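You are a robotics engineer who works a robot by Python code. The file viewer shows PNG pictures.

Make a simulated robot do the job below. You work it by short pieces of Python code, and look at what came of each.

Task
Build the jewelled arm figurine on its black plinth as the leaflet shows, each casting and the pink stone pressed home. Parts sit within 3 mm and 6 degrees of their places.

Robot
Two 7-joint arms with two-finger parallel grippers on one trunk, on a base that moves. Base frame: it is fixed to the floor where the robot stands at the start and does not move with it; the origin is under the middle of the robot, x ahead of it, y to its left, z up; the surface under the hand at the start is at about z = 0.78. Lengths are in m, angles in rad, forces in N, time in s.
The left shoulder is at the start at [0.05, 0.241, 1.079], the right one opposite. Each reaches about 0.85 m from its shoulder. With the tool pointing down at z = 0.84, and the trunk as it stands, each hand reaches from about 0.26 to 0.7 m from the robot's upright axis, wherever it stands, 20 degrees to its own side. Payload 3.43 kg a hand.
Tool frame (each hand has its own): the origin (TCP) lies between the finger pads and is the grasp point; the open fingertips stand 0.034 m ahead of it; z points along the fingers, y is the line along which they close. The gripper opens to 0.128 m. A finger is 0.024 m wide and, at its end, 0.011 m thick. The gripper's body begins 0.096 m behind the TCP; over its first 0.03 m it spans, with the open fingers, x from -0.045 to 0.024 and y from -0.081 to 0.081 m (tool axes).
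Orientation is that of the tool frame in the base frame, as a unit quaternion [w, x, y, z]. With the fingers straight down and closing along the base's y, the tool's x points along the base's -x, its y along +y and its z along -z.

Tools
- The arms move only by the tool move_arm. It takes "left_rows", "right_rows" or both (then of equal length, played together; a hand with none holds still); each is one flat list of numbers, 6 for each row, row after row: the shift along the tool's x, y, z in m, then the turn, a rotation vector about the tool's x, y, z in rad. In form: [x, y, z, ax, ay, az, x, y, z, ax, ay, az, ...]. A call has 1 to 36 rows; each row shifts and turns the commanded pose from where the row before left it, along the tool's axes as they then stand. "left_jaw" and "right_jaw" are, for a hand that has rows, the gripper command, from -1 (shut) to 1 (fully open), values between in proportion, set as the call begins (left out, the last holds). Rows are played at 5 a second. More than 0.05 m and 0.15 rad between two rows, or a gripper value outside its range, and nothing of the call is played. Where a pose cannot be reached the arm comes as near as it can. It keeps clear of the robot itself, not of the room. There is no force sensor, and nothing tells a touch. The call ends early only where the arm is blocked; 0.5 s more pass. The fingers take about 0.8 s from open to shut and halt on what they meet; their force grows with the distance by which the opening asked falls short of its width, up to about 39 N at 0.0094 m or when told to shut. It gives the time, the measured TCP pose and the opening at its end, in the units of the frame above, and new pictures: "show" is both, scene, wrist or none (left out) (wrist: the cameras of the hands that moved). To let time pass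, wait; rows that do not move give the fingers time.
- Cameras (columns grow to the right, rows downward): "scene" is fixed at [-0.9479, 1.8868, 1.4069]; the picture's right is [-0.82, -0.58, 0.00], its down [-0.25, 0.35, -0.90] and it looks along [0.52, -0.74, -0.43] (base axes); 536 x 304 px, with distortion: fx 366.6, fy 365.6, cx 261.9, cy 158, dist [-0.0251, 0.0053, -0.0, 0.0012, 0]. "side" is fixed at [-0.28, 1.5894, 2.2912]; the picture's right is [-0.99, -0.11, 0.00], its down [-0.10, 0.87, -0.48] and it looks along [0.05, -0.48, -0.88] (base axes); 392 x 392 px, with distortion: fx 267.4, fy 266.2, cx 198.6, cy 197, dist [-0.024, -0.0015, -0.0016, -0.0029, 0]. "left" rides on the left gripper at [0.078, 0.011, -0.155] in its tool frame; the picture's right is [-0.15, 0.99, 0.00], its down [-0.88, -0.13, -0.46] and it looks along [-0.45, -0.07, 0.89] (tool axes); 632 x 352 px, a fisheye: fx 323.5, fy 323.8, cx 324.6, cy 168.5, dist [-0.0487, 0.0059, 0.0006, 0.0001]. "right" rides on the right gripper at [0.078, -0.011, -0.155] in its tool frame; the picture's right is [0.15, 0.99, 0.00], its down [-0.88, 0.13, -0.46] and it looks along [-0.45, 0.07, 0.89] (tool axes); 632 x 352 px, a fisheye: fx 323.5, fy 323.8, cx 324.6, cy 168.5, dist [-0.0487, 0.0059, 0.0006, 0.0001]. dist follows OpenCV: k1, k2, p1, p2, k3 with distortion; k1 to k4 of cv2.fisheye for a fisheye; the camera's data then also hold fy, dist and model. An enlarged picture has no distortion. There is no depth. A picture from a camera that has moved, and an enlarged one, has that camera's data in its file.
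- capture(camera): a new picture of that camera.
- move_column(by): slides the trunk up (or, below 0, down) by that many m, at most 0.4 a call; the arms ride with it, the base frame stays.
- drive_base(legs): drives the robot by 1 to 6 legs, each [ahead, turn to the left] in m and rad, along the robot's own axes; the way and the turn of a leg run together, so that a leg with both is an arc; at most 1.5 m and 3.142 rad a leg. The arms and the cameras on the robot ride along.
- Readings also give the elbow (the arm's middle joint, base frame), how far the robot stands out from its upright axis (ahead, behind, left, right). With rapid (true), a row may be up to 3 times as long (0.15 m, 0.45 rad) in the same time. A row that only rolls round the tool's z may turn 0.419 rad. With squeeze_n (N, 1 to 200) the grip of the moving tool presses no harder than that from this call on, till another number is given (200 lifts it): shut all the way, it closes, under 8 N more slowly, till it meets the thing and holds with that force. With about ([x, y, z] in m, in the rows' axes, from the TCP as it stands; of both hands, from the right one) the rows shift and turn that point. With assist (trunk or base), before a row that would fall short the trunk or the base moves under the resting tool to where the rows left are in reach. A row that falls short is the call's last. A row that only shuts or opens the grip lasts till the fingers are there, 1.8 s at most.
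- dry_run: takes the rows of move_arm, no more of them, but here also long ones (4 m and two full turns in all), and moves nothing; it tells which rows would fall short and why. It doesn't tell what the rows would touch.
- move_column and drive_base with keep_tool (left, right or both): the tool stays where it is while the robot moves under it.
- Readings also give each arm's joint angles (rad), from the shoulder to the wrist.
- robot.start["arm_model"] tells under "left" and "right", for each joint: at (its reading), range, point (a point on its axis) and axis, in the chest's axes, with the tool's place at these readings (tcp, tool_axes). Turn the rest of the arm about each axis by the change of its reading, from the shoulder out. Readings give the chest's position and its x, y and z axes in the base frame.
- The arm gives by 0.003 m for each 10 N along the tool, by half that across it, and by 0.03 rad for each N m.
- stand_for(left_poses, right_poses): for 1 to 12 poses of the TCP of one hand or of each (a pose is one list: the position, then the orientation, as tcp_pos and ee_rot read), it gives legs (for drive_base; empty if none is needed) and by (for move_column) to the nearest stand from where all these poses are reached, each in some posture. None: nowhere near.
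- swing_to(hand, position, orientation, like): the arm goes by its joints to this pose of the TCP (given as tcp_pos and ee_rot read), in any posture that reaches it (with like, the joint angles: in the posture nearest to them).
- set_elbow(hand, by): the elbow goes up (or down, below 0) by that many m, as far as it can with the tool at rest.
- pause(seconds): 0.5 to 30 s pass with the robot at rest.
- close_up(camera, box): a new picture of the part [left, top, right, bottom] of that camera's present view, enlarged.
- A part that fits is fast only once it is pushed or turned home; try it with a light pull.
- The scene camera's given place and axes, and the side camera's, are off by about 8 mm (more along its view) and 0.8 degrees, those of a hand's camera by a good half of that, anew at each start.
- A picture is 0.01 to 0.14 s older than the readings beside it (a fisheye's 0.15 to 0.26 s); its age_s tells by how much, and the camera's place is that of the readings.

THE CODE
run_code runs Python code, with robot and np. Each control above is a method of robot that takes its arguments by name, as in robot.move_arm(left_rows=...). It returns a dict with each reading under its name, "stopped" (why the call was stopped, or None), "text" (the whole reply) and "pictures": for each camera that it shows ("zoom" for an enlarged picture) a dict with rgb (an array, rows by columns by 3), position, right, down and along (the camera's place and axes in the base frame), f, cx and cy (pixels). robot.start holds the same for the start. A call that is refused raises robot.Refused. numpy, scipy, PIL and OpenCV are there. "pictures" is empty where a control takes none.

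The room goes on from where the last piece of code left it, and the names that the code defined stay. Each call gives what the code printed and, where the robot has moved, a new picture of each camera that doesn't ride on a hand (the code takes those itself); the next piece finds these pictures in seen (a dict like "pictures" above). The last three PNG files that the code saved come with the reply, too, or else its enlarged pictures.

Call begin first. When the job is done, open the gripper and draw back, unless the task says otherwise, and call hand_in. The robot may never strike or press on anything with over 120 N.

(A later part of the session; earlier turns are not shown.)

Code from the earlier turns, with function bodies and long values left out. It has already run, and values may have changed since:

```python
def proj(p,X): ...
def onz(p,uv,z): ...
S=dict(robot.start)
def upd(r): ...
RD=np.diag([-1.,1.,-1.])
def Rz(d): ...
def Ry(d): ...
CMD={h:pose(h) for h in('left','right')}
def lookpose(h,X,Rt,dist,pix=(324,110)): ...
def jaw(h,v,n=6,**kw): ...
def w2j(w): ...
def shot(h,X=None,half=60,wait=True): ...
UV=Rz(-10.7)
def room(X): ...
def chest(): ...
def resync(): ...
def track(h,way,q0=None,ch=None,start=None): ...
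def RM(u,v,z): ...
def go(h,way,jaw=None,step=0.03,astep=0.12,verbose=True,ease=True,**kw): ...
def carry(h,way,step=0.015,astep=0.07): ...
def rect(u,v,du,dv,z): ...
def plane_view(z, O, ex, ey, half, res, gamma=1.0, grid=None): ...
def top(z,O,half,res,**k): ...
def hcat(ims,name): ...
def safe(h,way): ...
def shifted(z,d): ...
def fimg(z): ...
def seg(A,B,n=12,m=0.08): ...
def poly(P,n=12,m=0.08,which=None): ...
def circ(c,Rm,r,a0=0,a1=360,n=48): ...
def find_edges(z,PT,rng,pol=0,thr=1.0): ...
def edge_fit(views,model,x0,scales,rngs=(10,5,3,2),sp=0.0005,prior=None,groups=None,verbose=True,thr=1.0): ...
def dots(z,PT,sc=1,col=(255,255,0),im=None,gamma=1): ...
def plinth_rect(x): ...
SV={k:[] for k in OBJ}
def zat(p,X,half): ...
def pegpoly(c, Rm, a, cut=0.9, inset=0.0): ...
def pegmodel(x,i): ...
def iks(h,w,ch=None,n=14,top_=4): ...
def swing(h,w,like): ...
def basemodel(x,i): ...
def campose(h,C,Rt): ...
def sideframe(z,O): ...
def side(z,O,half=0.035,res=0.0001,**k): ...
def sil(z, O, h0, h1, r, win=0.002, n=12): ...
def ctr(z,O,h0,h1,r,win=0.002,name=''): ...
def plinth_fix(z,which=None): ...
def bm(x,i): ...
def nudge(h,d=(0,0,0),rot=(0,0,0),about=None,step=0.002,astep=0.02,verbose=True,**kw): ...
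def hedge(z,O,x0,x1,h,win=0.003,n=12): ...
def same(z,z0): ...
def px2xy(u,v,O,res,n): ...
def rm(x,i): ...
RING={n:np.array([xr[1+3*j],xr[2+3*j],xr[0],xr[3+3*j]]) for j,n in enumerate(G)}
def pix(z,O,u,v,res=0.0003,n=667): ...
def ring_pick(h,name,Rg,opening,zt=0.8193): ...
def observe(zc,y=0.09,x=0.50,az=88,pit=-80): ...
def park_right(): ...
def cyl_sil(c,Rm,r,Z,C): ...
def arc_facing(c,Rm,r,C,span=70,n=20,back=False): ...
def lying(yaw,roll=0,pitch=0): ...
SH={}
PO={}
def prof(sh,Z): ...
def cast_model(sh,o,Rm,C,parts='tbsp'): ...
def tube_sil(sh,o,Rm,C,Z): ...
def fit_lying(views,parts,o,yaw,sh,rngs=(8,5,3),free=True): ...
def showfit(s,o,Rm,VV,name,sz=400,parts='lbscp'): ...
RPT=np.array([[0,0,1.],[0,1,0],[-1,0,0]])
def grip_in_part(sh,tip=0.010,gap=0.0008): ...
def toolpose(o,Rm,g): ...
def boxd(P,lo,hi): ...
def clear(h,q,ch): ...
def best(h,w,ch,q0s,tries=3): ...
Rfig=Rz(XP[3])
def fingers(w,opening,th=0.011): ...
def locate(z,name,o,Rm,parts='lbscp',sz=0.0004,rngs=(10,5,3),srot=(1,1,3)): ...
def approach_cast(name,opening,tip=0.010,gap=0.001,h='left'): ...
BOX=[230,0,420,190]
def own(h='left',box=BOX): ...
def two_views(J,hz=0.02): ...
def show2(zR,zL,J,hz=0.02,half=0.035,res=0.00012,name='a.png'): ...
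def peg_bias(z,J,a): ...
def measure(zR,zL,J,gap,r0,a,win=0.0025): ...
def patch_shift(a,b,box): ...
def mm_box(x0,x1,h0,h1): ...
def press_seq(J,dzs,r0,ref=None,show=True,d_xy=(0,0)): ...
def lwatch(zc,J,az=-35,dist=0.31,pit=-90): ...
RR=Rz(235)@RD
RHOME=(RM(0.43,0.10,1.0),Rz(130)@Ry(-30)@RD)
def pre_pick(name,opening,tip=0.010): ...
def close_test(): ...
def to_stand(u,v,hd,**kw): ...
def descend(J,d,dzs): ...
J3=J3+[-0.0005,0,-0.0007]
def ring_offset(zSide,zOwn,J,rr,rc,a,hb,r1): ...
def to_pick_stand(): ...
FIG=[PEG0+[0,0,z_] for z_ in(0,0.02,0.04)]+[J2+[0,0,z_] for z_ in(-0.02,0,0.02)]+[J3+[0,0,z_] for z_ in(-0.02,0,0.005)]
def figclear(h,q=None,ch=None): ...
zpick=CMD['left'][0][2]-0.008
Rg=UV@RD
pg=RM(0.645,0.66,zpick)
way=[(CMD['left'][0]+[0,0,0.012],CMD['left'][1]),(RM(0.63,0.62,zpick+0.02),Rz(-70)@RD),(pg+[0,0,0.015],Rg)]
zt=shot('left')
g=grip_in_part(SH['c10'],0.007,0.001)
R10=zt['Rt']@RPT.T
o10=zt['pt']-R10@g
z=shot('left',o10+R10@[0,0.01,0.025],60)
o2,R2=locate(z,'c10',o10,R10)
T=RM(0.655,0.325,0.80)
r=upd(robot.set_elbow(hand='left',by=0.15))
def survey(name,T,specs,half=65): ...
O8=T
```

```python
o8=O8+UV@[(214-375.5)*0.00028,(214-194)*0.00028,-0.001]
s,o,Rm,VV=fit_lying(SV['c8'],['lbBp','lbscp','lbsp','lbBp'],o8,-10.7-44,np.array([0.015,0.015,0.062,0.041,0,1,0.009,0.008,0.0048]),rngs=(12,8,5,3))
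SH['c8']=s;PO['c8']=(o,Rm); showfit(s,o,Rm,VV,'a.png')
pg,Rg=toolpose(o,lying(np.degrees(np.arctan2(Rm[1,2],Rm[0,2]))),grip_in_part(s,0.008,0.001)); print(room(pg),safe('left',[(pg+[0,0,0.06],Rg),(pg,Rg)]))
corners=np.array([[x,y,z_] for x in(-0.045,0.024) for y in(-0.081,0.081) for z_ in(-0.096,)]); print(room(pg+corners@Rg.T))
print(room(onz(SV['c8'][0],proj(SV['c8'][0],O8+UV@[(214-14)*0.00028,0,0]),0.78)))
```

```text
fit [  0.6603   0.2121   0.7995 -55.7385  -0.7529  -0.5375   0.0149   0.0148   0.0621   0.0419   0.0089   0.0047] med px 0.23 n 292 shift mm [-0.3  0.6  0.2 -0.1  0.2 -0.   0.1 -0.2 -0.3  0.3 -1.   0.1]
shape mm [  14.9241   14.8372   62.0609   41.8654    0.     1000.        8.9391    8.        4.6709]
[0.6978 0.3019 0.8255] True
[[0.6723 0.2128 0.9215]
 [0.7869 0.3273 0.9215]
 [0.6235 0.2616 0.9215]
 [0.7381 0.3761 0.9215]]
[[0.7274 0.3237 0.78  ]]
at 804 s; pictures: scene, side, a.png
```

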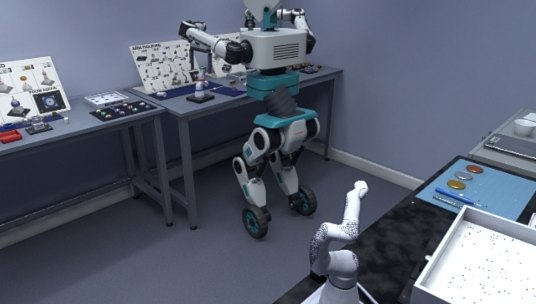

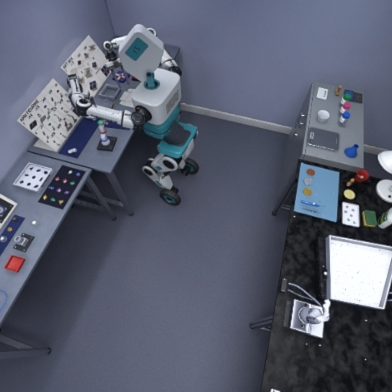

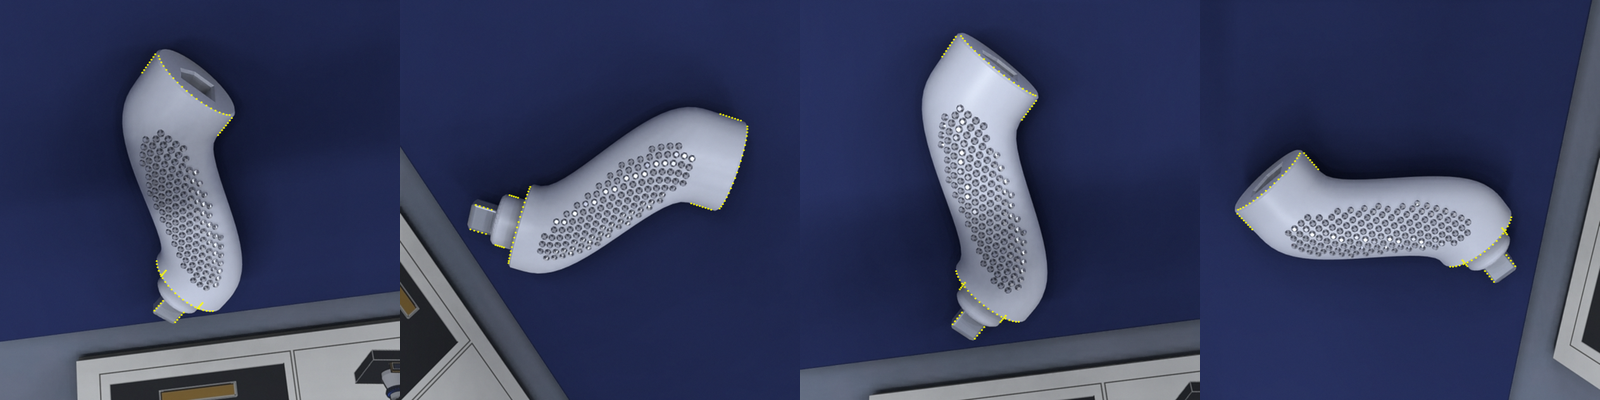

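```python
go('left',(RM(0.66,0.31,0.90),Rg),jaw=w2j(0.024))
jaw('left',w2j(0.024),3)
pre_pick('c8',0.024,0.008); print(S['left_joint angles'],room(S['left_elbow']),figclear('left'))
z,o2,R2=approach_cast('c8',0.024,tip=0.008,gap=0.0008); print(figclear('left'))
a=dots(z,cast_model(SH['c8'],o2,R2,z['position'],'lbscp')); hcat([a],'b.png')
BOX[:]=[200,0,400,200]
close_test()
```

```text
left at [0.7071 0.1803 0.9002] err mm [ 1.  -1.8  0.2] rot [0.   0.   0.19] w 0.0244
[0.6978 0.3019 0.8255]
left at [0.7412 0.1684 0.8867] err mm [-0.5  1.3  1.2] rot [-0.1   0.05  0.04] w 0.0244
[1.724, 0.054, -1.888, 0.517, 1.916, -1.553, -0.211] [0.4359 0.4496 1.122 ] (0.071, 0.197)
left at [0.7428 0.1684 0.8547] err mm [1.2 1.2 1.2] rot [-0.11 -0.2   0.19] w 0.0244
fit [-0.0001  0.0007 -0.     -0.2091 -0.015  -0.0038] med px 0.25 n 80 shift mm []
to go [ -0.9408   0.6392 -29.6387] yaw -55.52218959649832
left at [0.7419 0.1671 0.8246] err mm [ 1.3 -0.8  0.8] rot [-0.1  -0.1   0.07] w 0.0244
fit [ 0.0005  0.0001 -0.0006 -0.1764  0.0818 -0.0491] med px 0.28 n 79 shift mm []
to go [-0.0262 -0.5363  0.4539] yaw -55.55620649458646
left at [0.7419 0.1674 0.8246] err mm [1.3 0.1 0.8] rot [-0.2  -0.05 -0.09] w 0.0244
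fit [ 0.0005  0.     -0.0005 -0.1987  0.0706 -0.0624] med px 0.27 n 78 shift mm []
left [ 0.1938 -0.0867  0.5262]
(0.049, 0.188)
0.0084
left at [0.7416 0.167  0.8312] err mm [ 1.  -0.3 -0.6] rot [-0.1  -0.1  -0.19] w 0.0084
0.0084
at 825 s; pictures: scene, side, b.png, a.png
```

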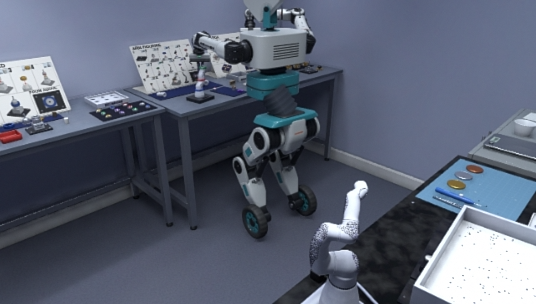

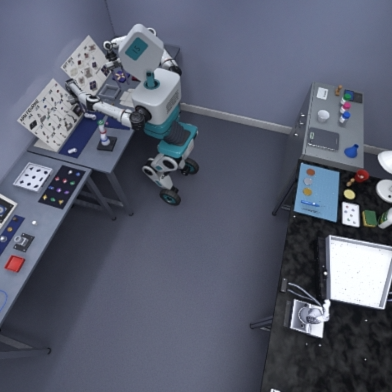

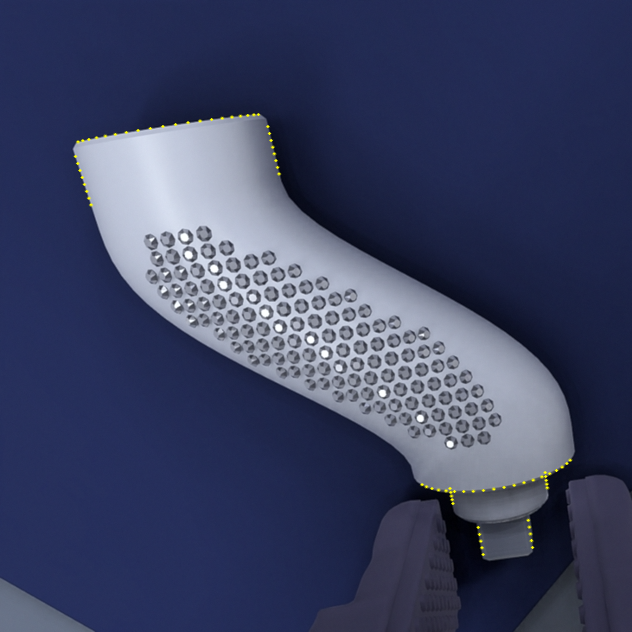

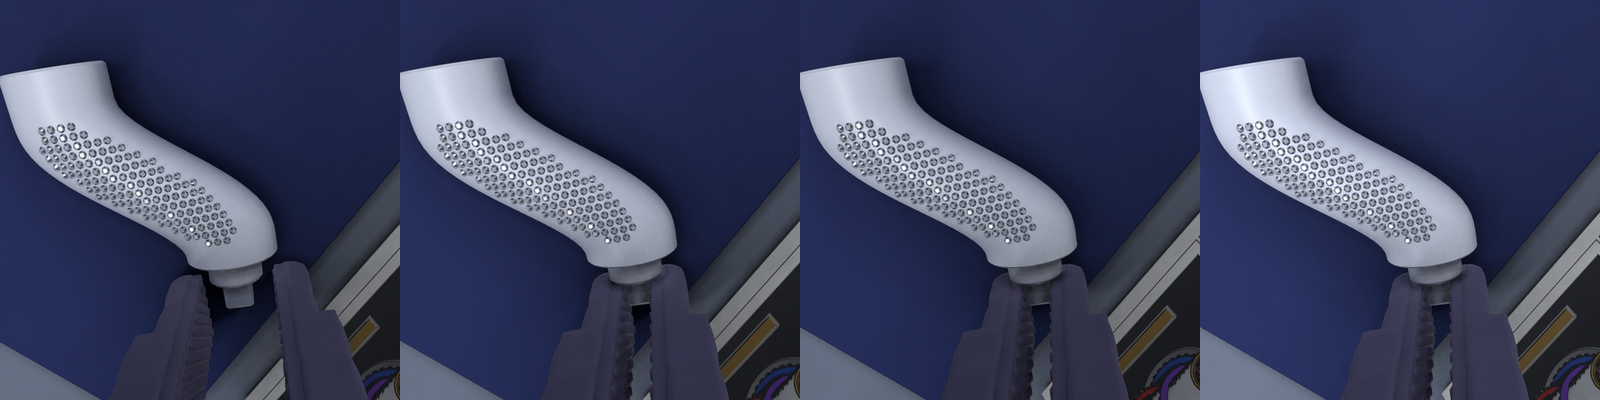

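```python
way=[(CMD['left'][0]+[-0.005,0,0.05],CMD['left'][1]),(RM(0.675,0.33,0.90),Rz(-45)@RD),(RM(0.66,0.42,0.91),Rz(-25)@RD),(RM(0.66,0.53,0.91),UV@Ry(-5)@RD),(RM(0.65,0.64,0.91),UV@Ry(-15)@RD),(RM(0.60,0.65,0.96),UV@Ry(-50)@RD)]
assert safe('left',way)
for w_ in way:
    carry('left',w_); fc=figclear('left'); print(S['left_joint angles'],fc)
    assert min(fc)>0.04
```

```text
left at [0.7367 0.1667 0.8823] err mm [ 1.1 -0.6  0.5] rot [-0.1  -0.1  -0.19] w 0.0084
[1.738, 0.096, -1.901, 0.621, 1.922, -1.525, -0.159] (0.074, 0.19)
left at [0.7257 0.1983 0.9008] err mm [ 1.2 -0.6  0.8] rot [-0.06  0.15  0.23] w 0.0084
[1.819, 0.241, -1.936, 0.85, 1.957, -1.511, 0.094] (0.097, 0.172)
left at [0.726  0.2905 0.9118] err mm [-0.5  0.3  1.8] rot [0.02 0.11 0.04] w 0.0084
[1.911, 0.515, -1.986, 1.124, 1.943, -1.491, 0.421] (0.131, 0.132)
left at [0.7458 0.398  0.9104] err mm [-1.1 -0.2  0.4] rot [-0.06  0.52  0.13] w 0.0084
[1.983, 0.782, -2.058, 1.265, 1.864, -1.417, 0.543] (0.159, 0.115)
left at [0.7566 0.508  0.9094] err mm [-0.9 -0.2 -0.6] rot [ 0.2  -0.14  0.31] w 0.0084
[2.061, 1.115, -2.08, 1.45, 1.674, -1.297, 0.435] (0.179, 0.138)
left at [0.7102 0.5278 0.9605] err mm [-0.1  0.5  0.5] rot [-0.07  0.22  0.02] w 0.0084
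[2.159, 1.682, -1.988, 2.135, 1.079, -1.038, 0.709] (0.124, 0.099)
at 840 s; pictures: scene, side
```

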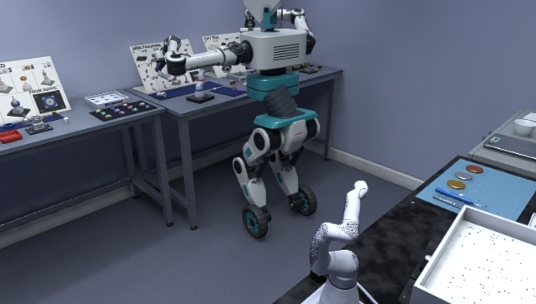

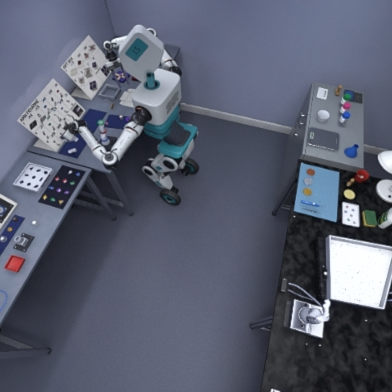

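```python
to_stand(-0.05,0.245,34,keep_tool='both')
g=grip_in_part(SH['c8'],0.008,0.001); pw,Rw=toolpose(J3,Rfig,g); print(pw)
way=[(np.array([0.60,0.55,1.03]),Rz(-5)@Ry(-75)@RD),(np.array([0.52,0.55,1.08]),Rw),(pw+[0,0.0,0.04],Rw)]
assert safe('left',way+[(pw,Rw)])
for w_ in way: carry('left',w_); print(room(S['left_elbow']),S['left_joint angles'],figclear('left'))
wr=[(RM(0.42,0.14,1.02),Rz(90)@Ry(-70)@RD)]; assert safe('right',wr); go('right',wr,jaw=1)
observe(0.97,y=0.06); print(S['right_joint angles'])
nudge('left',(0,0,-24),step=0.005)
zR,zL=two_views(J3); show2(zR,zL,J3); d=measure(zR,zL,J3,0.016,0.015,0.0055,0.0035)
```

```text
legs [[0, np.float64(17.911017469445913)], [np.float64(-0.10044977016676103), 0], [0, np.float64(23.997872846661465)]]
stopped: None base (array([-0.0519,  0.2435]), np.float64(33.300472379812156)) [0.803, 0.28, 0.296, 0.604]
0.0084 [1.681, 0.026, -1.698, 0.639, 1.712, -0.714, 0.028] [2.316, 1.517, -1.925, 1.751, -0.895, 1.922, 1.731] [0.6038 0.6444 0.9601] [0.4287 0.0959 0.9993]
[0.4836 0.4291 1.0447]
left at [0.5996 0.5497 1.0306] err mm [-0.4 -0.3  0.6] rot [-0.05  0.14 -0.39] w 0.0084
[-0.014   0.7535  1.104 ] [1.689, 0.62, -1.672, 1.7, 0.49, -0.616, 1.267] (0.124, 0.087)
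left at [0.5202 0.5488 1.08  ] err mm [ 0.2 -1.2  0. ] rot [ 0.08 -0.   -0.06] w 0.0084
[-0.0678  0.7728  1.0712] [1.548, 0.812, -1.522, 2.086, 0.031, -0.853, 1.522] (0.159, 0.125)
left at [0.484  0.4292 1.0828] err mm [ 0.4  0.1 -1.9] rot [ 0.16 -0.   -0.14] w 0.0084
[0.0213 0.7388 1.0738] [1.567, 0.504, -1.534, 2.227, 0.028, -1.3, 1.536] (0.127, 0.127)
right at [0.4377 0.0604 1.02  ] err mm [-1.   0.8  0. ] rot [ 0.3  -0.13 -0.09] w 0.1277
right at [0.4944 0.227  1.0203] err mm [-0.   0.6  0.9] rot [-0.21 -0.08 -0.29] w 0.1277
elbow [ 0.3203 -0.1664  1.0844]
[2.204, 1.513, -2.264, 2.026, -0.201, 0.642, 1.695]
left at [0.4824 0.4289 1.0598] err mm [-1.2 -0.2 -0.9] rot [ 0.16 -0.    0.02] w 0.0084
R peg edges [-5.8   5.18] centre -0.31 width 10.98
R cast edges [-17.5   12.42] centre -2.54 width 29.92
L peg edges [-3.42  7.24] centre 1.91 width 10.66
L cast edges [-13.8  16.1] centre 1.15 width 29.90
casting - peg (mm) [-2.1691  1.4017]
at 867 s; pictures: scene, side, a.png
```

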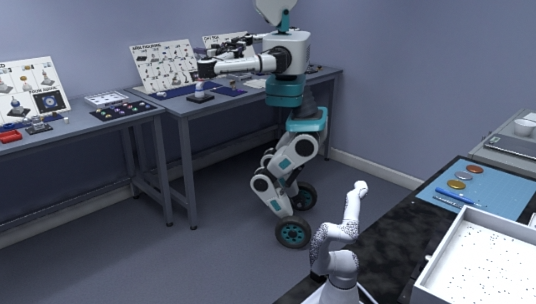

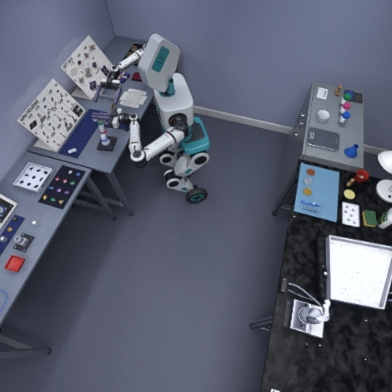

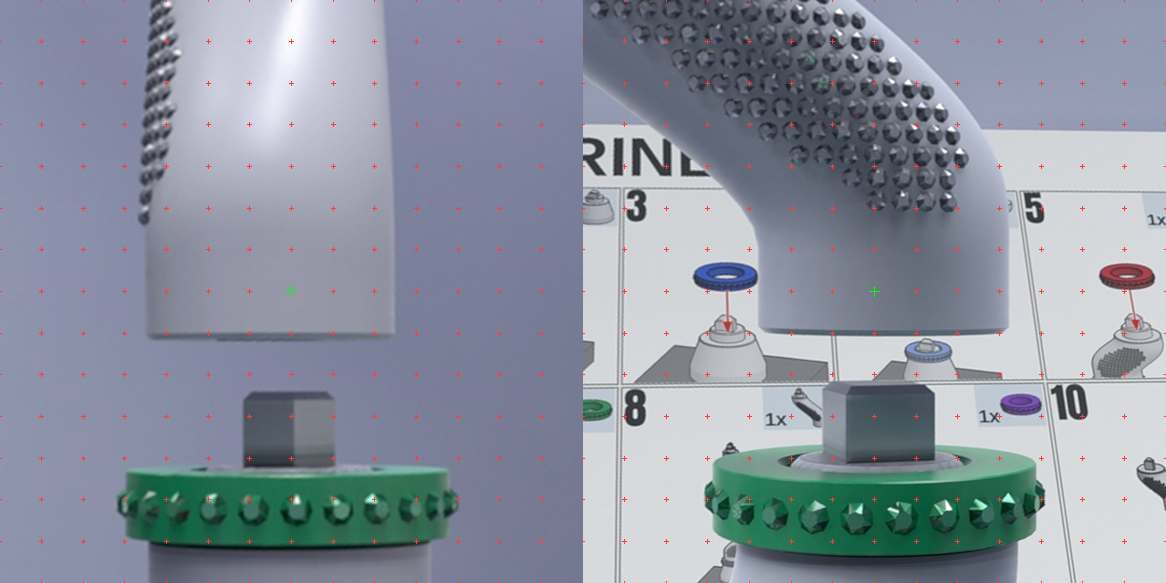

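```python
def peg_sil(z,J,a):
    P=pegpoly(J+[0,0,0.004],Rfig,a); ex,dp=sideframe(z,J); D=(J-z['position'])@dp
    s=((P-z['position'])@ex)*D/((P-z['position'])@dp); return (s.min()+s.max())/2,(s.max()-s.min())/2
def measure(zR,zL,J,gap,r0,a,win=0.0025):
    out=[];E=[]
    for nm,z in(('R',zR),('L',zL)):
        b,hw=peg_sil(z,J,a); ex=sideframe(z,J)[0]
        pg_=ctr(z,J+b*ex,0.0025,0.0055,hw,min(win,0.0018),nm+' peg (expect %.2f)'%(hw*2000)); c=ctr(z,J,gap+0.0025,gap+0.009,r0,win,nm+' cast'); out.append(c-pg_); E.append(ex[:2])
    d=np.linalg.solve(np.array(E),np.array(out))*1000; print('casting - peg (mm)',d); return d
d=measure(zR,zL,J3,0.016,0.015,0.0055,0.0035)
nudge('left',(-d[0],-d[1],-4.5),step=0.002)
zR,zL=two_views(J3); show2(zR,zL,J3); d=measure(zR,zL,J3,0.0105,0.015,0.0055,0.0018)
```

```text
R peg (expect 11.02) edges [-5.79  5.17] centre -0.31 width 10.96
R cast edges [-17.5   12.42] centre -2.54 width 29.92
L peg (expect 13.79) edges [-7.6  7.1] centre -0.25 width 14.69
L cast edges [-13.8  16.1] centre 1.15 width 29.90
casting - peg (mm) [-2.2615 -0.7065]
left at [0.4861 0.4292 1.0545] err mm [ 0.2 -0.6 -1.7] rot [ 0.16 -0.   -0.14] w 0.0084
R peg (expect 11.02) edges [-5.79  5.19] centre -0.30 width 10.98
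R cast edges [-14.3   15.52] centre 0.61 width 29.82
L peg (expect 13.83) edges [-6.    7.58] centre 0.79 width 13.57
L cast edges [-14.44  14.92] centre 0.24 width 29.36
casting - peg (mm) [0.9217 0.2614]
at 870 s; pictures: scene, side, a.png
```

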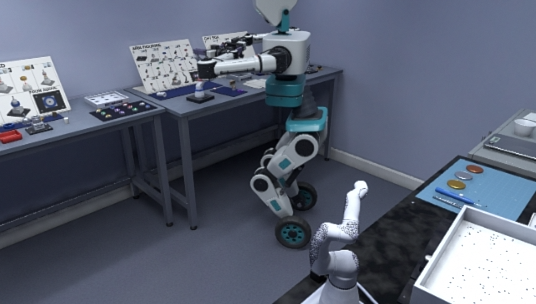

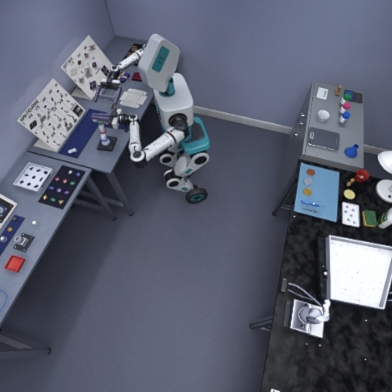

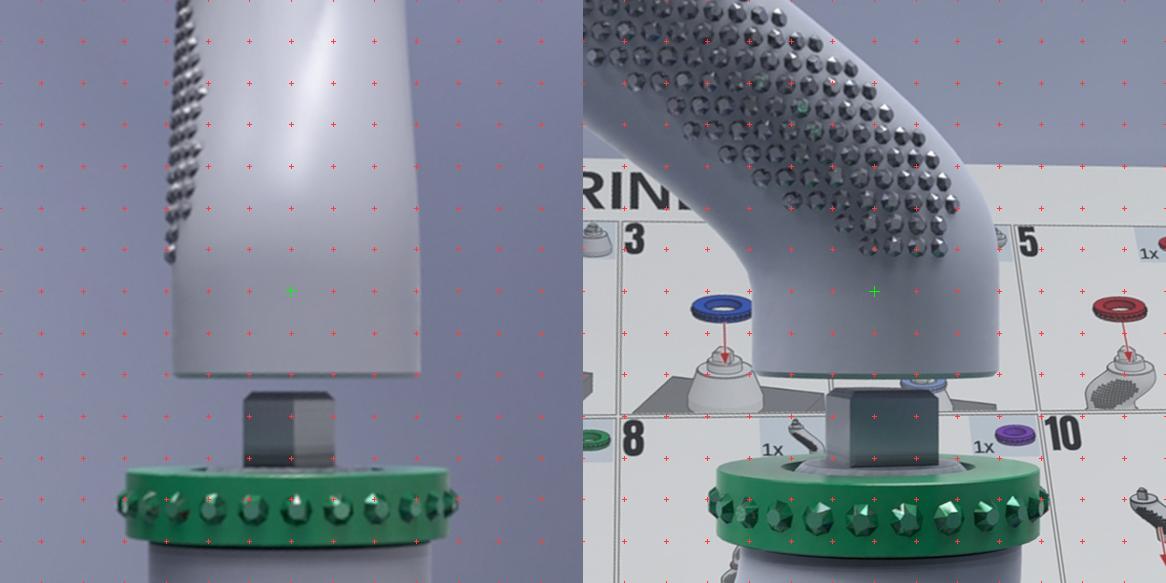

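```python
for it in range(3):
    nudge('left',(-0.75*d[0],-0.75*d[1],0),step=0.001)
    zR,zL=two_views(J3); d=measure(zR,zL,J3,0.0105,0.015,0.0055,0.0018)
    if np.abs(d).max()<0.3: break
descend(J3,d*0.7,(-4.2,-5.0))
```

```text
left at [0.4856 0.429  1.0549] err mm [ 0.4 -0.6 -1.3] rot [ 0.16 -0.    0.02] w 0.0084
R peg (expect 11.02) edges [-5.79  5.19] centre -0.30 width 10.98
R cast edges [-15.1   14.78] centre -0.16 width 29.88
L peg (expect 13.84) edges [-6.84  6.74] centre -0.05 width 13.58
L cast edges [-14.66  14.94] centre 0.14 width 29.60
casting - peg (mm) [ 0.1298 -0.2466]
left at [0.4838 0.4291 1.0557] err mm [-1.3 -0.7  0.3] rot [ 0.24 -0.   -0.06] w 0.0084
left at [0.4856 0.4286 1.0487] err mm [ 0.5 -1.2 -2.5] rot [ 0.08 -0.   -0.22] w 0.0084
left at [0.4855 0.429  1.0459] err mm [ 0.4 -0.8 -0.3] rot [ 0.08 -0.   -0.06] w 0.0084
at 877 s; pictures: scene, side, a.png
```

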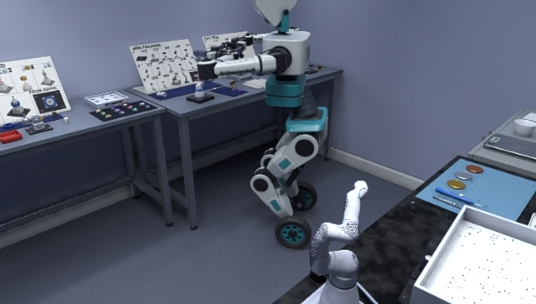

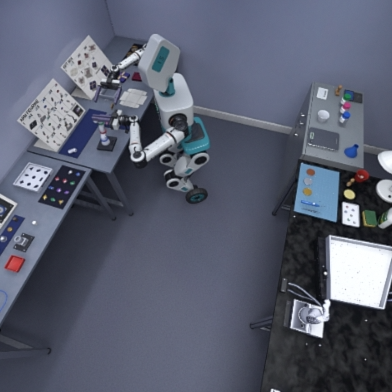

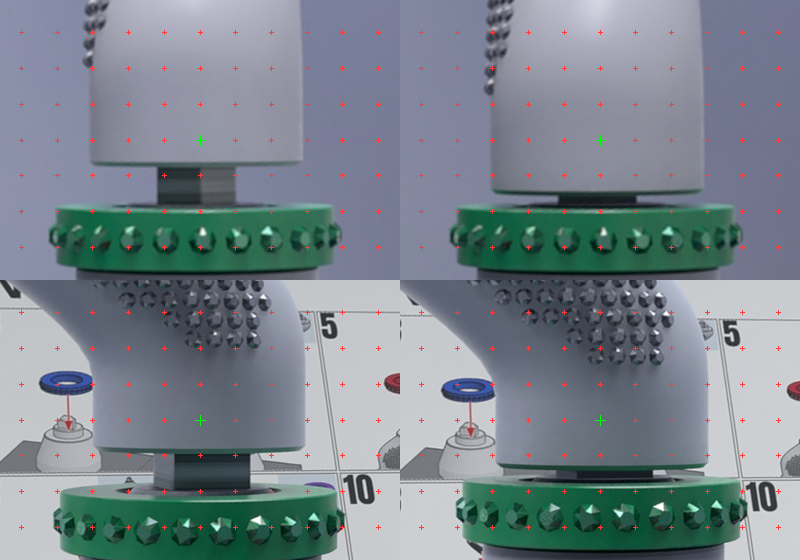

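```python
ref=press_seq(J3,[-1,-1],0.015)
```

```text
left at [0.4843 0.4296 1.0457] err mm [-0.8 -0.2  0.5] rot [ 0.08 -0.16 -0.06] w 0.0084
   dz -1 casting vs ring: R [ 0.12 -1.39] L [ 0.26 -1.39]  ring in R [-0.19  0.16]
left at [0.484  0.4296 1.0456] err mm [-1.1 -0.2  1.4] rot [-0.   -0.16  0.02] w 0.0084
   dz -1 casting vs ring: R [ 0.06 -1.4 ] L [ 0.26 -1.4 ]  ring in R [-0.24  0.12]
at 882 s; pictures: scene, side, a.png
```

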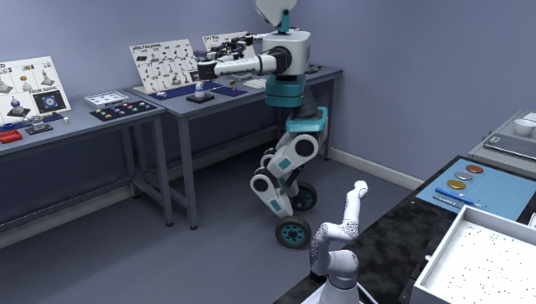

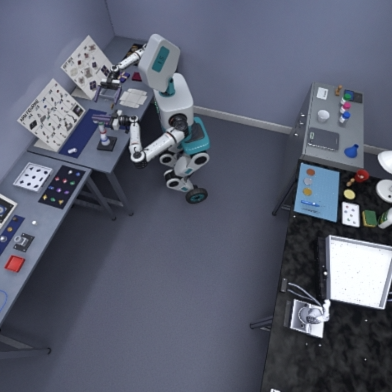

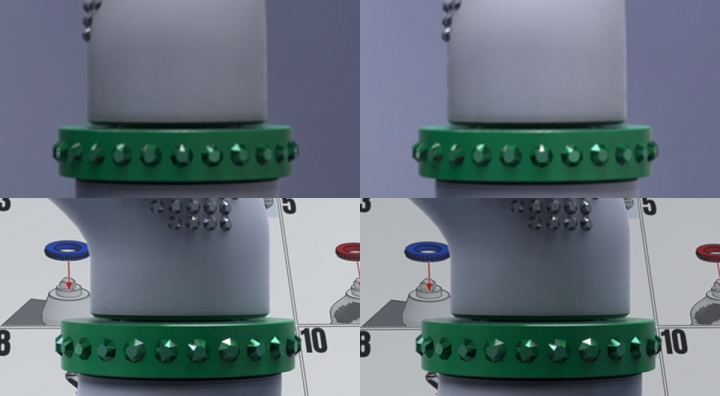

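```python
press_seq(J3,[-0.7,2.3,1.0,0.5,-1.5],0.015,ref);
```

```text
left at [0.4839 0.4296 1.0456] err mm [-1.2 -0.2  2.1] rot [-0.   -0.16 -0.14] w 0.0084
   dz -0.7 casting vs ring: R [ 0.07 -1.38] L [ 0.21 -1.39]  ring in R [-0.27  0.07]
left at [0.4842 0.4295 1.0456] err mm [-0.9 -0.3 -0.2] rot [ 0.08 -0.16 -0.06] w 0.0084
   dz 2.3 casting vs ring: R [ 0.1  -1.35] L [ 0.22 -1.39]  ring in R [-0.22  0.08]
left at [0.4845 0.4294 1.0457] err mm [-0.6 -0.4 -1.1] rot [ 0.24 -0.   -0.06] w 0.0084
   dz 1.0 casting vs ring: R [ 0.16 -1.32] L [ 0.22 -1.43]  ring in R [-0.1   0.12]
left at [0.4845 0.4291 1.0458] err mm [-0.6 -0.7 -1.5] rot [ 0.08 -0.   -0.06] w 0.0084
   dz 0.5 casting vs ring: R [ 0.18 -1.35] L [ 0.28 -1.49]  ring in R [-0.19 -0.21]
left at [0.4861 0.4301 1.0455] err mm [ 1.   0.3 -0.3] rot [ 0.08 -0.   -0.22] w 0.0084
   dz -1.5 casting vs ring: R [ 0.21 -1.46] L [ 0.19 -1.48]  ring in R [-0.15 -0.06]
at 891 s; pictures: scene, side, a.png
```

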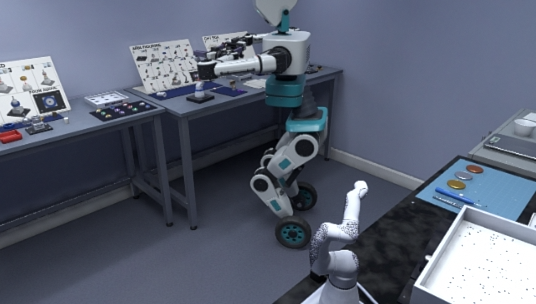

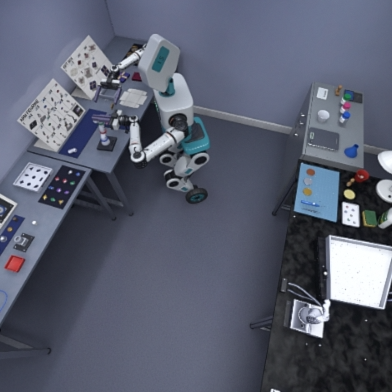

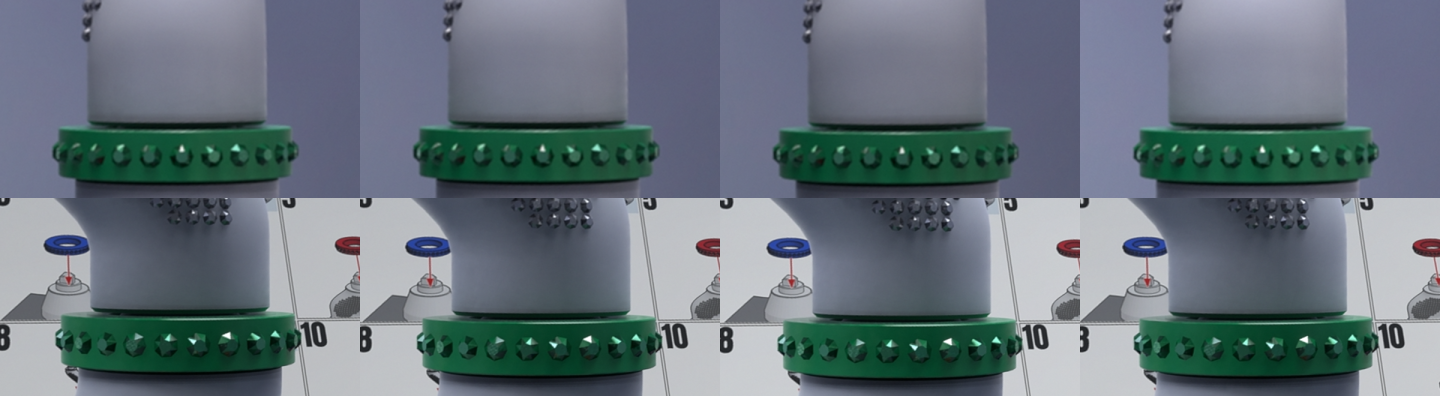

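```python
jaw('left',w2j(0.028),6)
go('left',(CMD['left'][0]+[-0.015,0,0.025],CMD['left'][1]),step=0.006)
J4=J3+Rfig@[0,SH['c8'][3],SH['c8'][2]+0.008]; print(J4)
FIG+= [J3+(J4-J3)*t for t in(0.3,0.5,0.7,0.9,1.05)]
zR,zL=two_views(J4,0.0); show2(zR,zL,J4,0.0,half=0.03,name='b.png')
wl=lwatch(1.025,J4); way=[(CMD['left'][0]+[-0.01,0.02,0.02],CMD['left'][1]),wl]
c=RING['purple']
for dz in(0,0.07,0.13):
    ch=chest(); ch=(ch[0]+[0,0,dz],ch[1])
    print(dz,best('left',wl,ch,[S['left_joint angles']])[:3],[ (best('right',w_,ch,[[2.0,0.5,-1.8,1.4,-1.2,1.6,0.4]]) or [None])[0] for w_ in[(np.r_[c[:2],0.819],RR),(J4+[0,0,0.07],RR),(J4+[0,0.02,0.14],RR)]])
print(S['trunk travel left (down, up)'])
```

```text
left at [0.469  0.43   1.0694] err mm [-1.1  0.2 -1.4] rot [ 0.    0.16 -0.14] w 0.0284
[0.5096 0.4284 1.0317]
0 (0.2, (0.235, 0.349), array([ 1.93,  1.3 , -1.83,  2.31,  0.74, -0.  ,  0.96])) [0.29, None, None]
0.07 (0.2, (0.235, 0.349), array([ 1.19,  1.29, -1.3 ,  2.31,  0.37, -0.  ,  1.06])) [0.33, 0.22, None]
0.13 (0.25, (0.235, 0.349), array([ 0.73,  1.22, -1.  ,  2.26,  0.06,  0.05,  1.16])) [0.41, 0.33, 0.18]
[-0.24, 0.161]
at 896 s; pictures: scene, side, b.png
```

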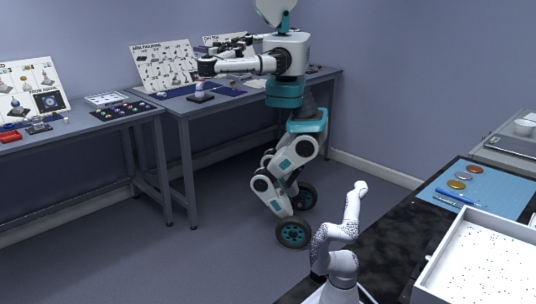

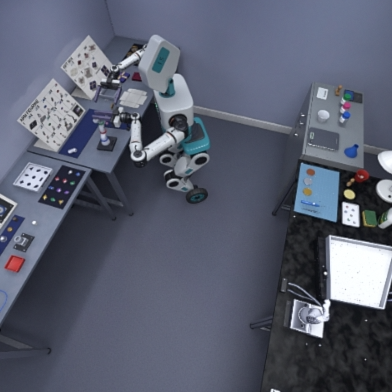

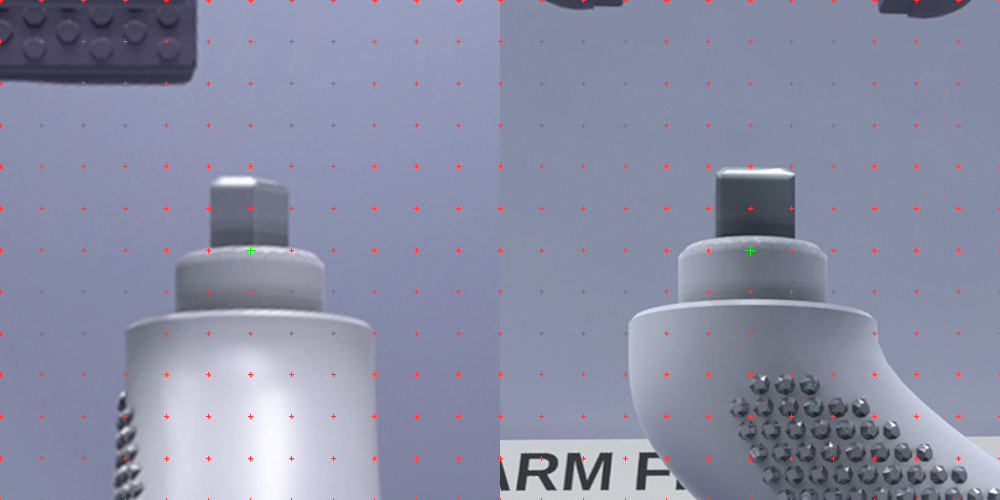

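```python
def column(by,**kw):
    r=upd(robot.move_column(by=by,**kw)); resync(); print('column',r['stopped'],S['chest position'],S['trunk travel left (down, up)'])
nudge('left',(-10,10,10),step=0.01)
column(0.13)
wl=lwatch(1.025,J4,az=-24,dist=0.305)
assert safe('left',[wl]); go('left',wl,jaw=w2j(0.02),step=0.02); print(S['left_joint angles'])
wayr=[(np.array([0.46,0.14,1.02]),Rz(100)@Ry(-45)@RD),(np.r_[c[:2],0.95],Rz(160)@RD),(np.r_[c[:2],0.88],RR)]
assert safe('right',wayr+[(np.r_[c[:2],0.819],RR),(np.r_[c[:2]+[0.05,0],1.10],RR),(J4+[0,0,0.07],RR),(J4+[0,0,0.026],RR)])
go('right',wayr,jaw=w2j(0.052)); print(S['right_joint angles'],figclear('right'))
z0,z1=ring_pick('right','purple',RR,0.052)
hcat([z0['rgb'],z1['rgb']],'a.png')
```

```text
left at [0.4609 0.4388 1.0794] err mm [ 0.8 -1.  -1.4] rot [0.   0.   0.02] w 0.0284
column None [-0.0056, 0.2488, 1.1982] [-0.37, 0.031]
left at [0.3655 0.4797 1.1037] err mm [-2.5  0.7  1.2] rot [-0.   -0.    0.33] w 0.0204
[1.189, 1.189, -1.602, 2.47, -0.618, -0.515, 1.826]
right at [0.4091 0.1793 0.8804] err mm [-0.5  1.7  0.4] rot [ 0.21 -0.15  0.03] w 0.0517
[1.834, 0.911, -2.194, 2.18, -1.679, 1.138, 0.675] (0.155, 0.11)
right at [0.4102 0.1798 0.8551] err mm [0.6 2.2 0.8] rot [ 0.21 -0.15  0.03] w 0.0517
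fit [0.4101 0.1795 0.0175] med px 0.24 n 60 shift mm []
right at [0.4096 0.1773 0.8193] err mm [ 0.  -0.6  0. ] rot [ 0.31 -0.1   0.03] w 0.0517
width 0.0337
right at [0.4092 0.1788 0.8304] err mm [-0.4  0.9 -0.9] rot [ 0.31 -0.1   0.03] w 0.0337
at 921 s; pictures: scene, side, a.png
```

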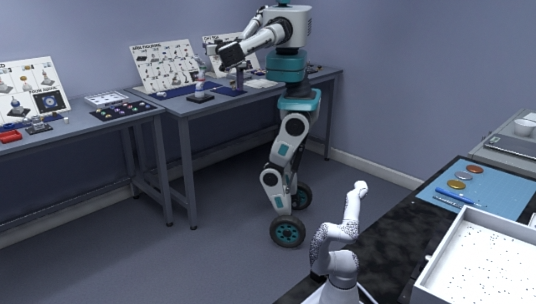

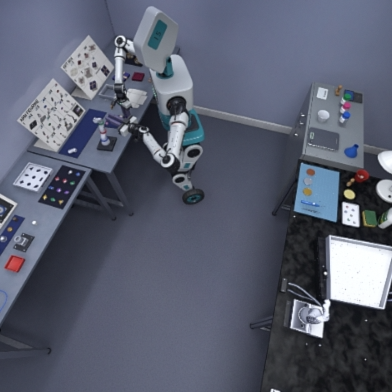

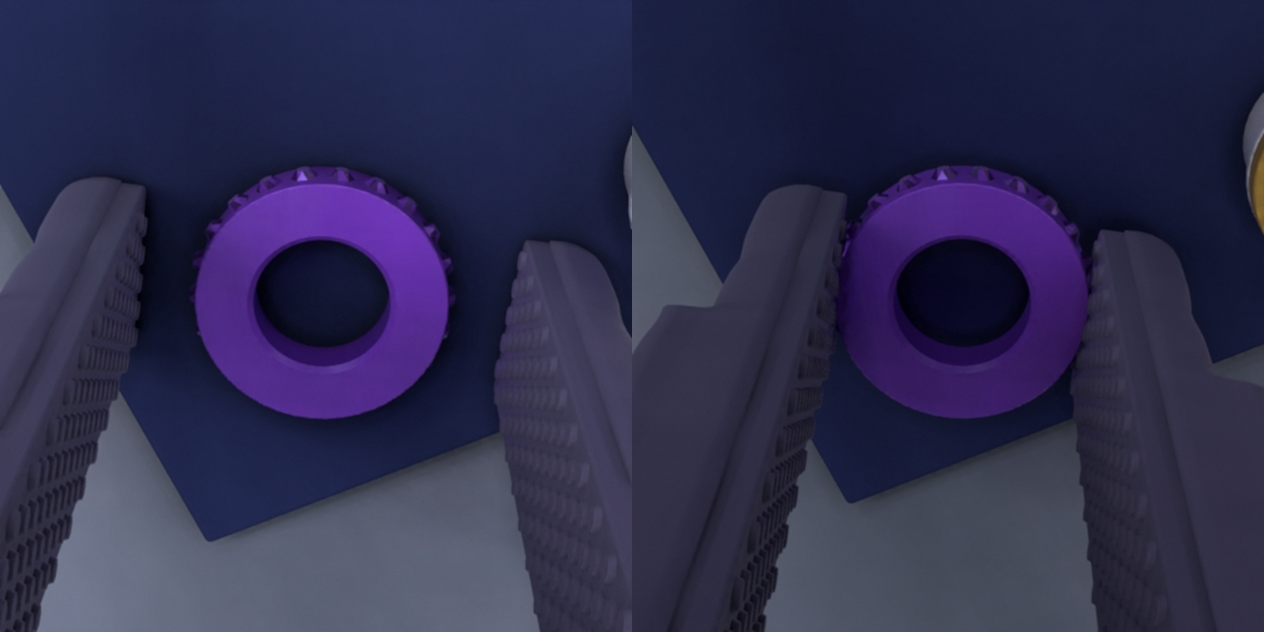

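```python
carry('right',[(np.r_[CMD['right'][0][:2]+[0.0,-0.0],0.87],RR),(np.r_[CMD['right'][0][:2]+[0.05,0.0],1.105],RR),(J4+[0,0,0.072],RR)]); print(S['right_joint angles'])
go('right',(J4+[0,0,0.048],RR),step=0.006)
def ring_views(J,hp=0.001):
    zL=shot('left',J+[0,0,0.005],45); zR=shot('right',J+[0,0,0.005],50,wait=False)
    exs=sideframe(zL,J)[0]; exo,dp=sideframe(zR,J)
    hcat([side(zL,J+[0,0,0.005],half=0.025,res=0.0001,grid=0.005,gamma=0.8),plane_view(zR,J+[0,0,hp],exo,dp,0.025,0.0001,gamma=0.7,grid=0.005)],'a.png')
    return exs,exo,zL,zR
exs,exo,zL,zR=ring_views(J4,0.009)
```

```text
right at [0.4098 0.1782 0.8699] err mm [ 0.2  0.3 -0.1] rot [ 0.21 -0.15  0.03] w 0.0337
right at [0.4573 0.1762 1.1051] err mm [-2.3 -1.7  0.1] rot [ 0.21 -0.15  0.03] w 0.0337
right at [0.5077 0.4274 1.1051] err mm [-1.9 -1.   1.4] rot [ 0.21 -0.15  0.03] w 0.0337
[1.977, 0.099, -1.81, 1.014, -1.127, 1.62, 0.314]
right at [0.5082 0.4275 1.0798] err mm [-1.4 -0.9  0.1] rot [ 0.31 -0.1   0.03] w 0.0337
at 935 s; pictures: scene, side, a.png
```

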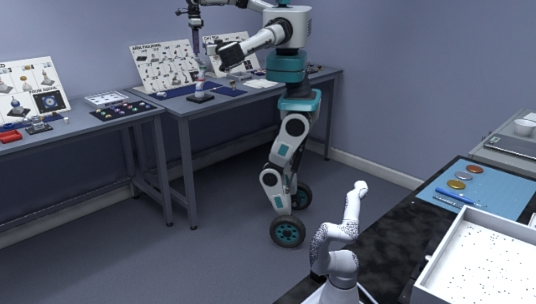

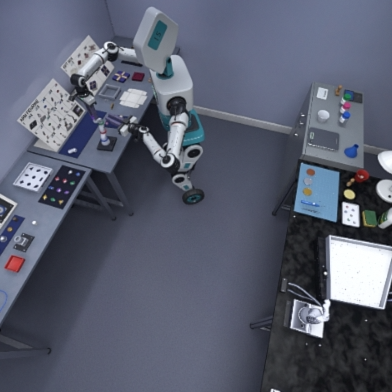

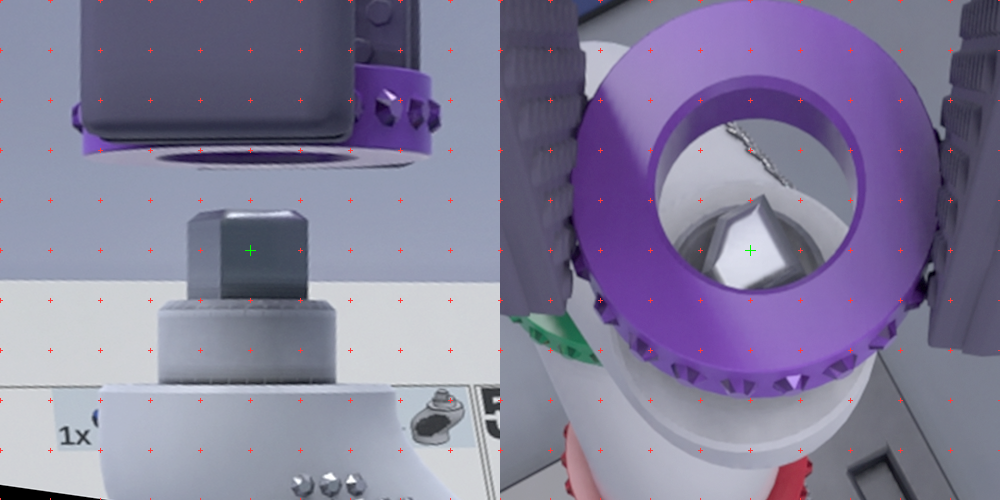

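```python
def solve2(exs,exo,s1,s2): return np.r_[np.linalg.solve(np.array([exs[:2],exo[:2]]),[s1,s2]),0]
nudge('right',solve2(exs,exo,-0.95,-0.55)+[0,0,-12.8],step=0.002)
exs,exo,zL,zR=ring_views(J4,0.001)
```

```text
right at [0.5106 0.4263 1.0681] err mm [-0.  -2.7  1.2] rot [ 0.31 -0.1   0.03] w 0.0337
at 938 s; pictures: scene, side, a.png
```

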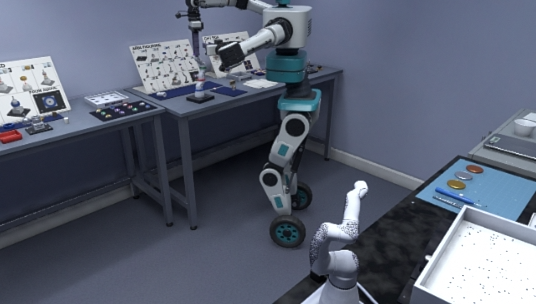

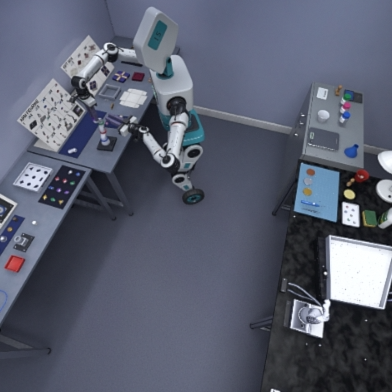

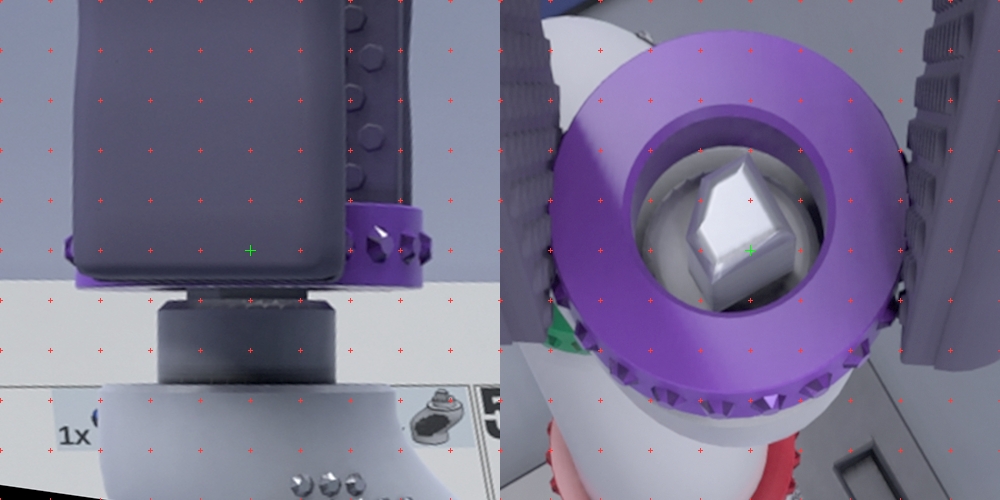

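```python
nudge('right',solve2(exs,exo,-0.2,0.3),step=0.001)
ims=[]
for dz in(-5,-5):
    nudge('right',(0,0,dz),step=0.001)
    zL=shot('left',J4+[0,0,0.005],45); ims.append(side(zL,J4+[0,0,0.003],half=0.025,res=0.00012,grid=0.005,gamma=0.8))
hcat(ims,'a.png')
```

```text
right at [0.5104 0.4264 1.0682] err mm [-0.1 -2.9  1.3] rot [ 0.21 -0.15  0.03] w 0.0337
right at [0.5098 0.4279 1.0632] err mm [-0.7 -1.4  1.3] rot [ 0.21 -0.15  0.03] w 0.0337
right at [0.5099 0.4276 1.0574] err mm [-0.6 -1.7  0.5] rot [ 0.31 -0.1   0.03] w 0.0337
at 944 s; pictures: scene, side, a.png
```

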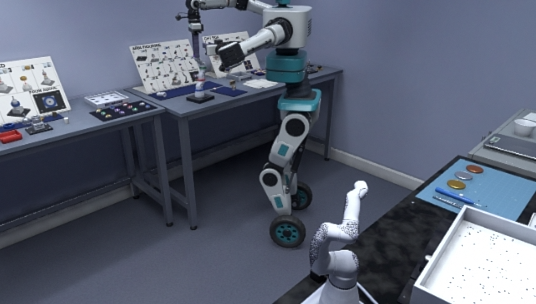

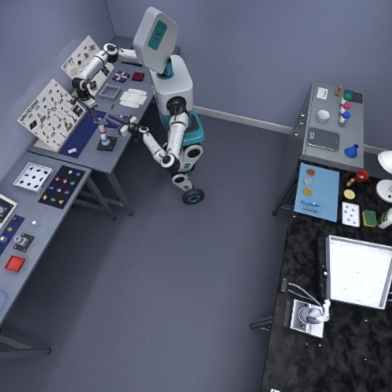

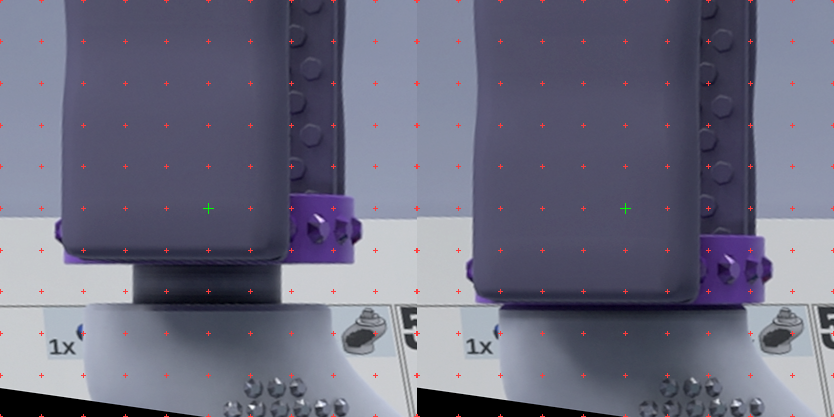

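```python
nudge('right',(0,0,0.3),step=0.001)
jaw('right',w2j(0.052),6); nudge('right',(0,0,45),step=0.01)
zL=shot('left',J4+[0,0,0.005],45); zR=shot('right',J4,60,wait=False)
hcat([side(zL,J4+[0,0,0.003],half=0.025,res=0.00012,grid=0.005,gamma=0.8),top(zR,J4,0.025,0.00012,grid=0.005)],'a.png')
wr=[(CMD['right'][0]+[0,-0.12,0.01],CMD['right'][1]),(RM(0.43,0.15,1.06),Rz(160)@RD),RHOME]
assert safe('right',wr); go('right',wr,verbose=False)
wl=[(RM(0.34,0.68,1.09),Rz(-2)@Ry(-85)@RD),(RM(0.46,0.73,1.04),Rz(0)@Ry(-65)@RD),(RM(0.55,0.72,0.99),UV@Ry(-45)@RD)]
print(safe('left',wl))
for o_ in track('left',wl): print(o_ and (o_[0],o_[1],room(o_[2]),figclear('left',o_[1])))
```

```text
right at [0.5097 0.4276 1.0575] err mm [-0.8 -1.7  0.3] rot [ 0.31 -0.1   0.03] w 0.0337
right at [0.5087 0.4278 1.1018] err mm [-1.8 -1.5 -0.4] rot [ 0.31 -0.1   0.03] w 0.0519
True
(0.32, array([ 0.6305,  0.9389, -0.7956,  2.1907,  0.0453, -0.643 ,  1.0368]), array([-0.1691,  0.7443,  1.0487]), (0.188, 0.162))
(0.9, array([ 1.0007,  0.5965, -0.9276,  1.6103,  0.5976, -0.8179,  0.5353]), array([-0.038 ,  0.7338,  1.0646]), (0.135, 0.104))
(0.56, array([ 1.2828,  0.1616, -0.9442,  0.7568,  1.0622, -0.9501, -0.1562]), array([0.0896, 0.6657, 1.1213]), (0.13, 0.104))
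at 956 s; pictures: scene, side, a.png
```

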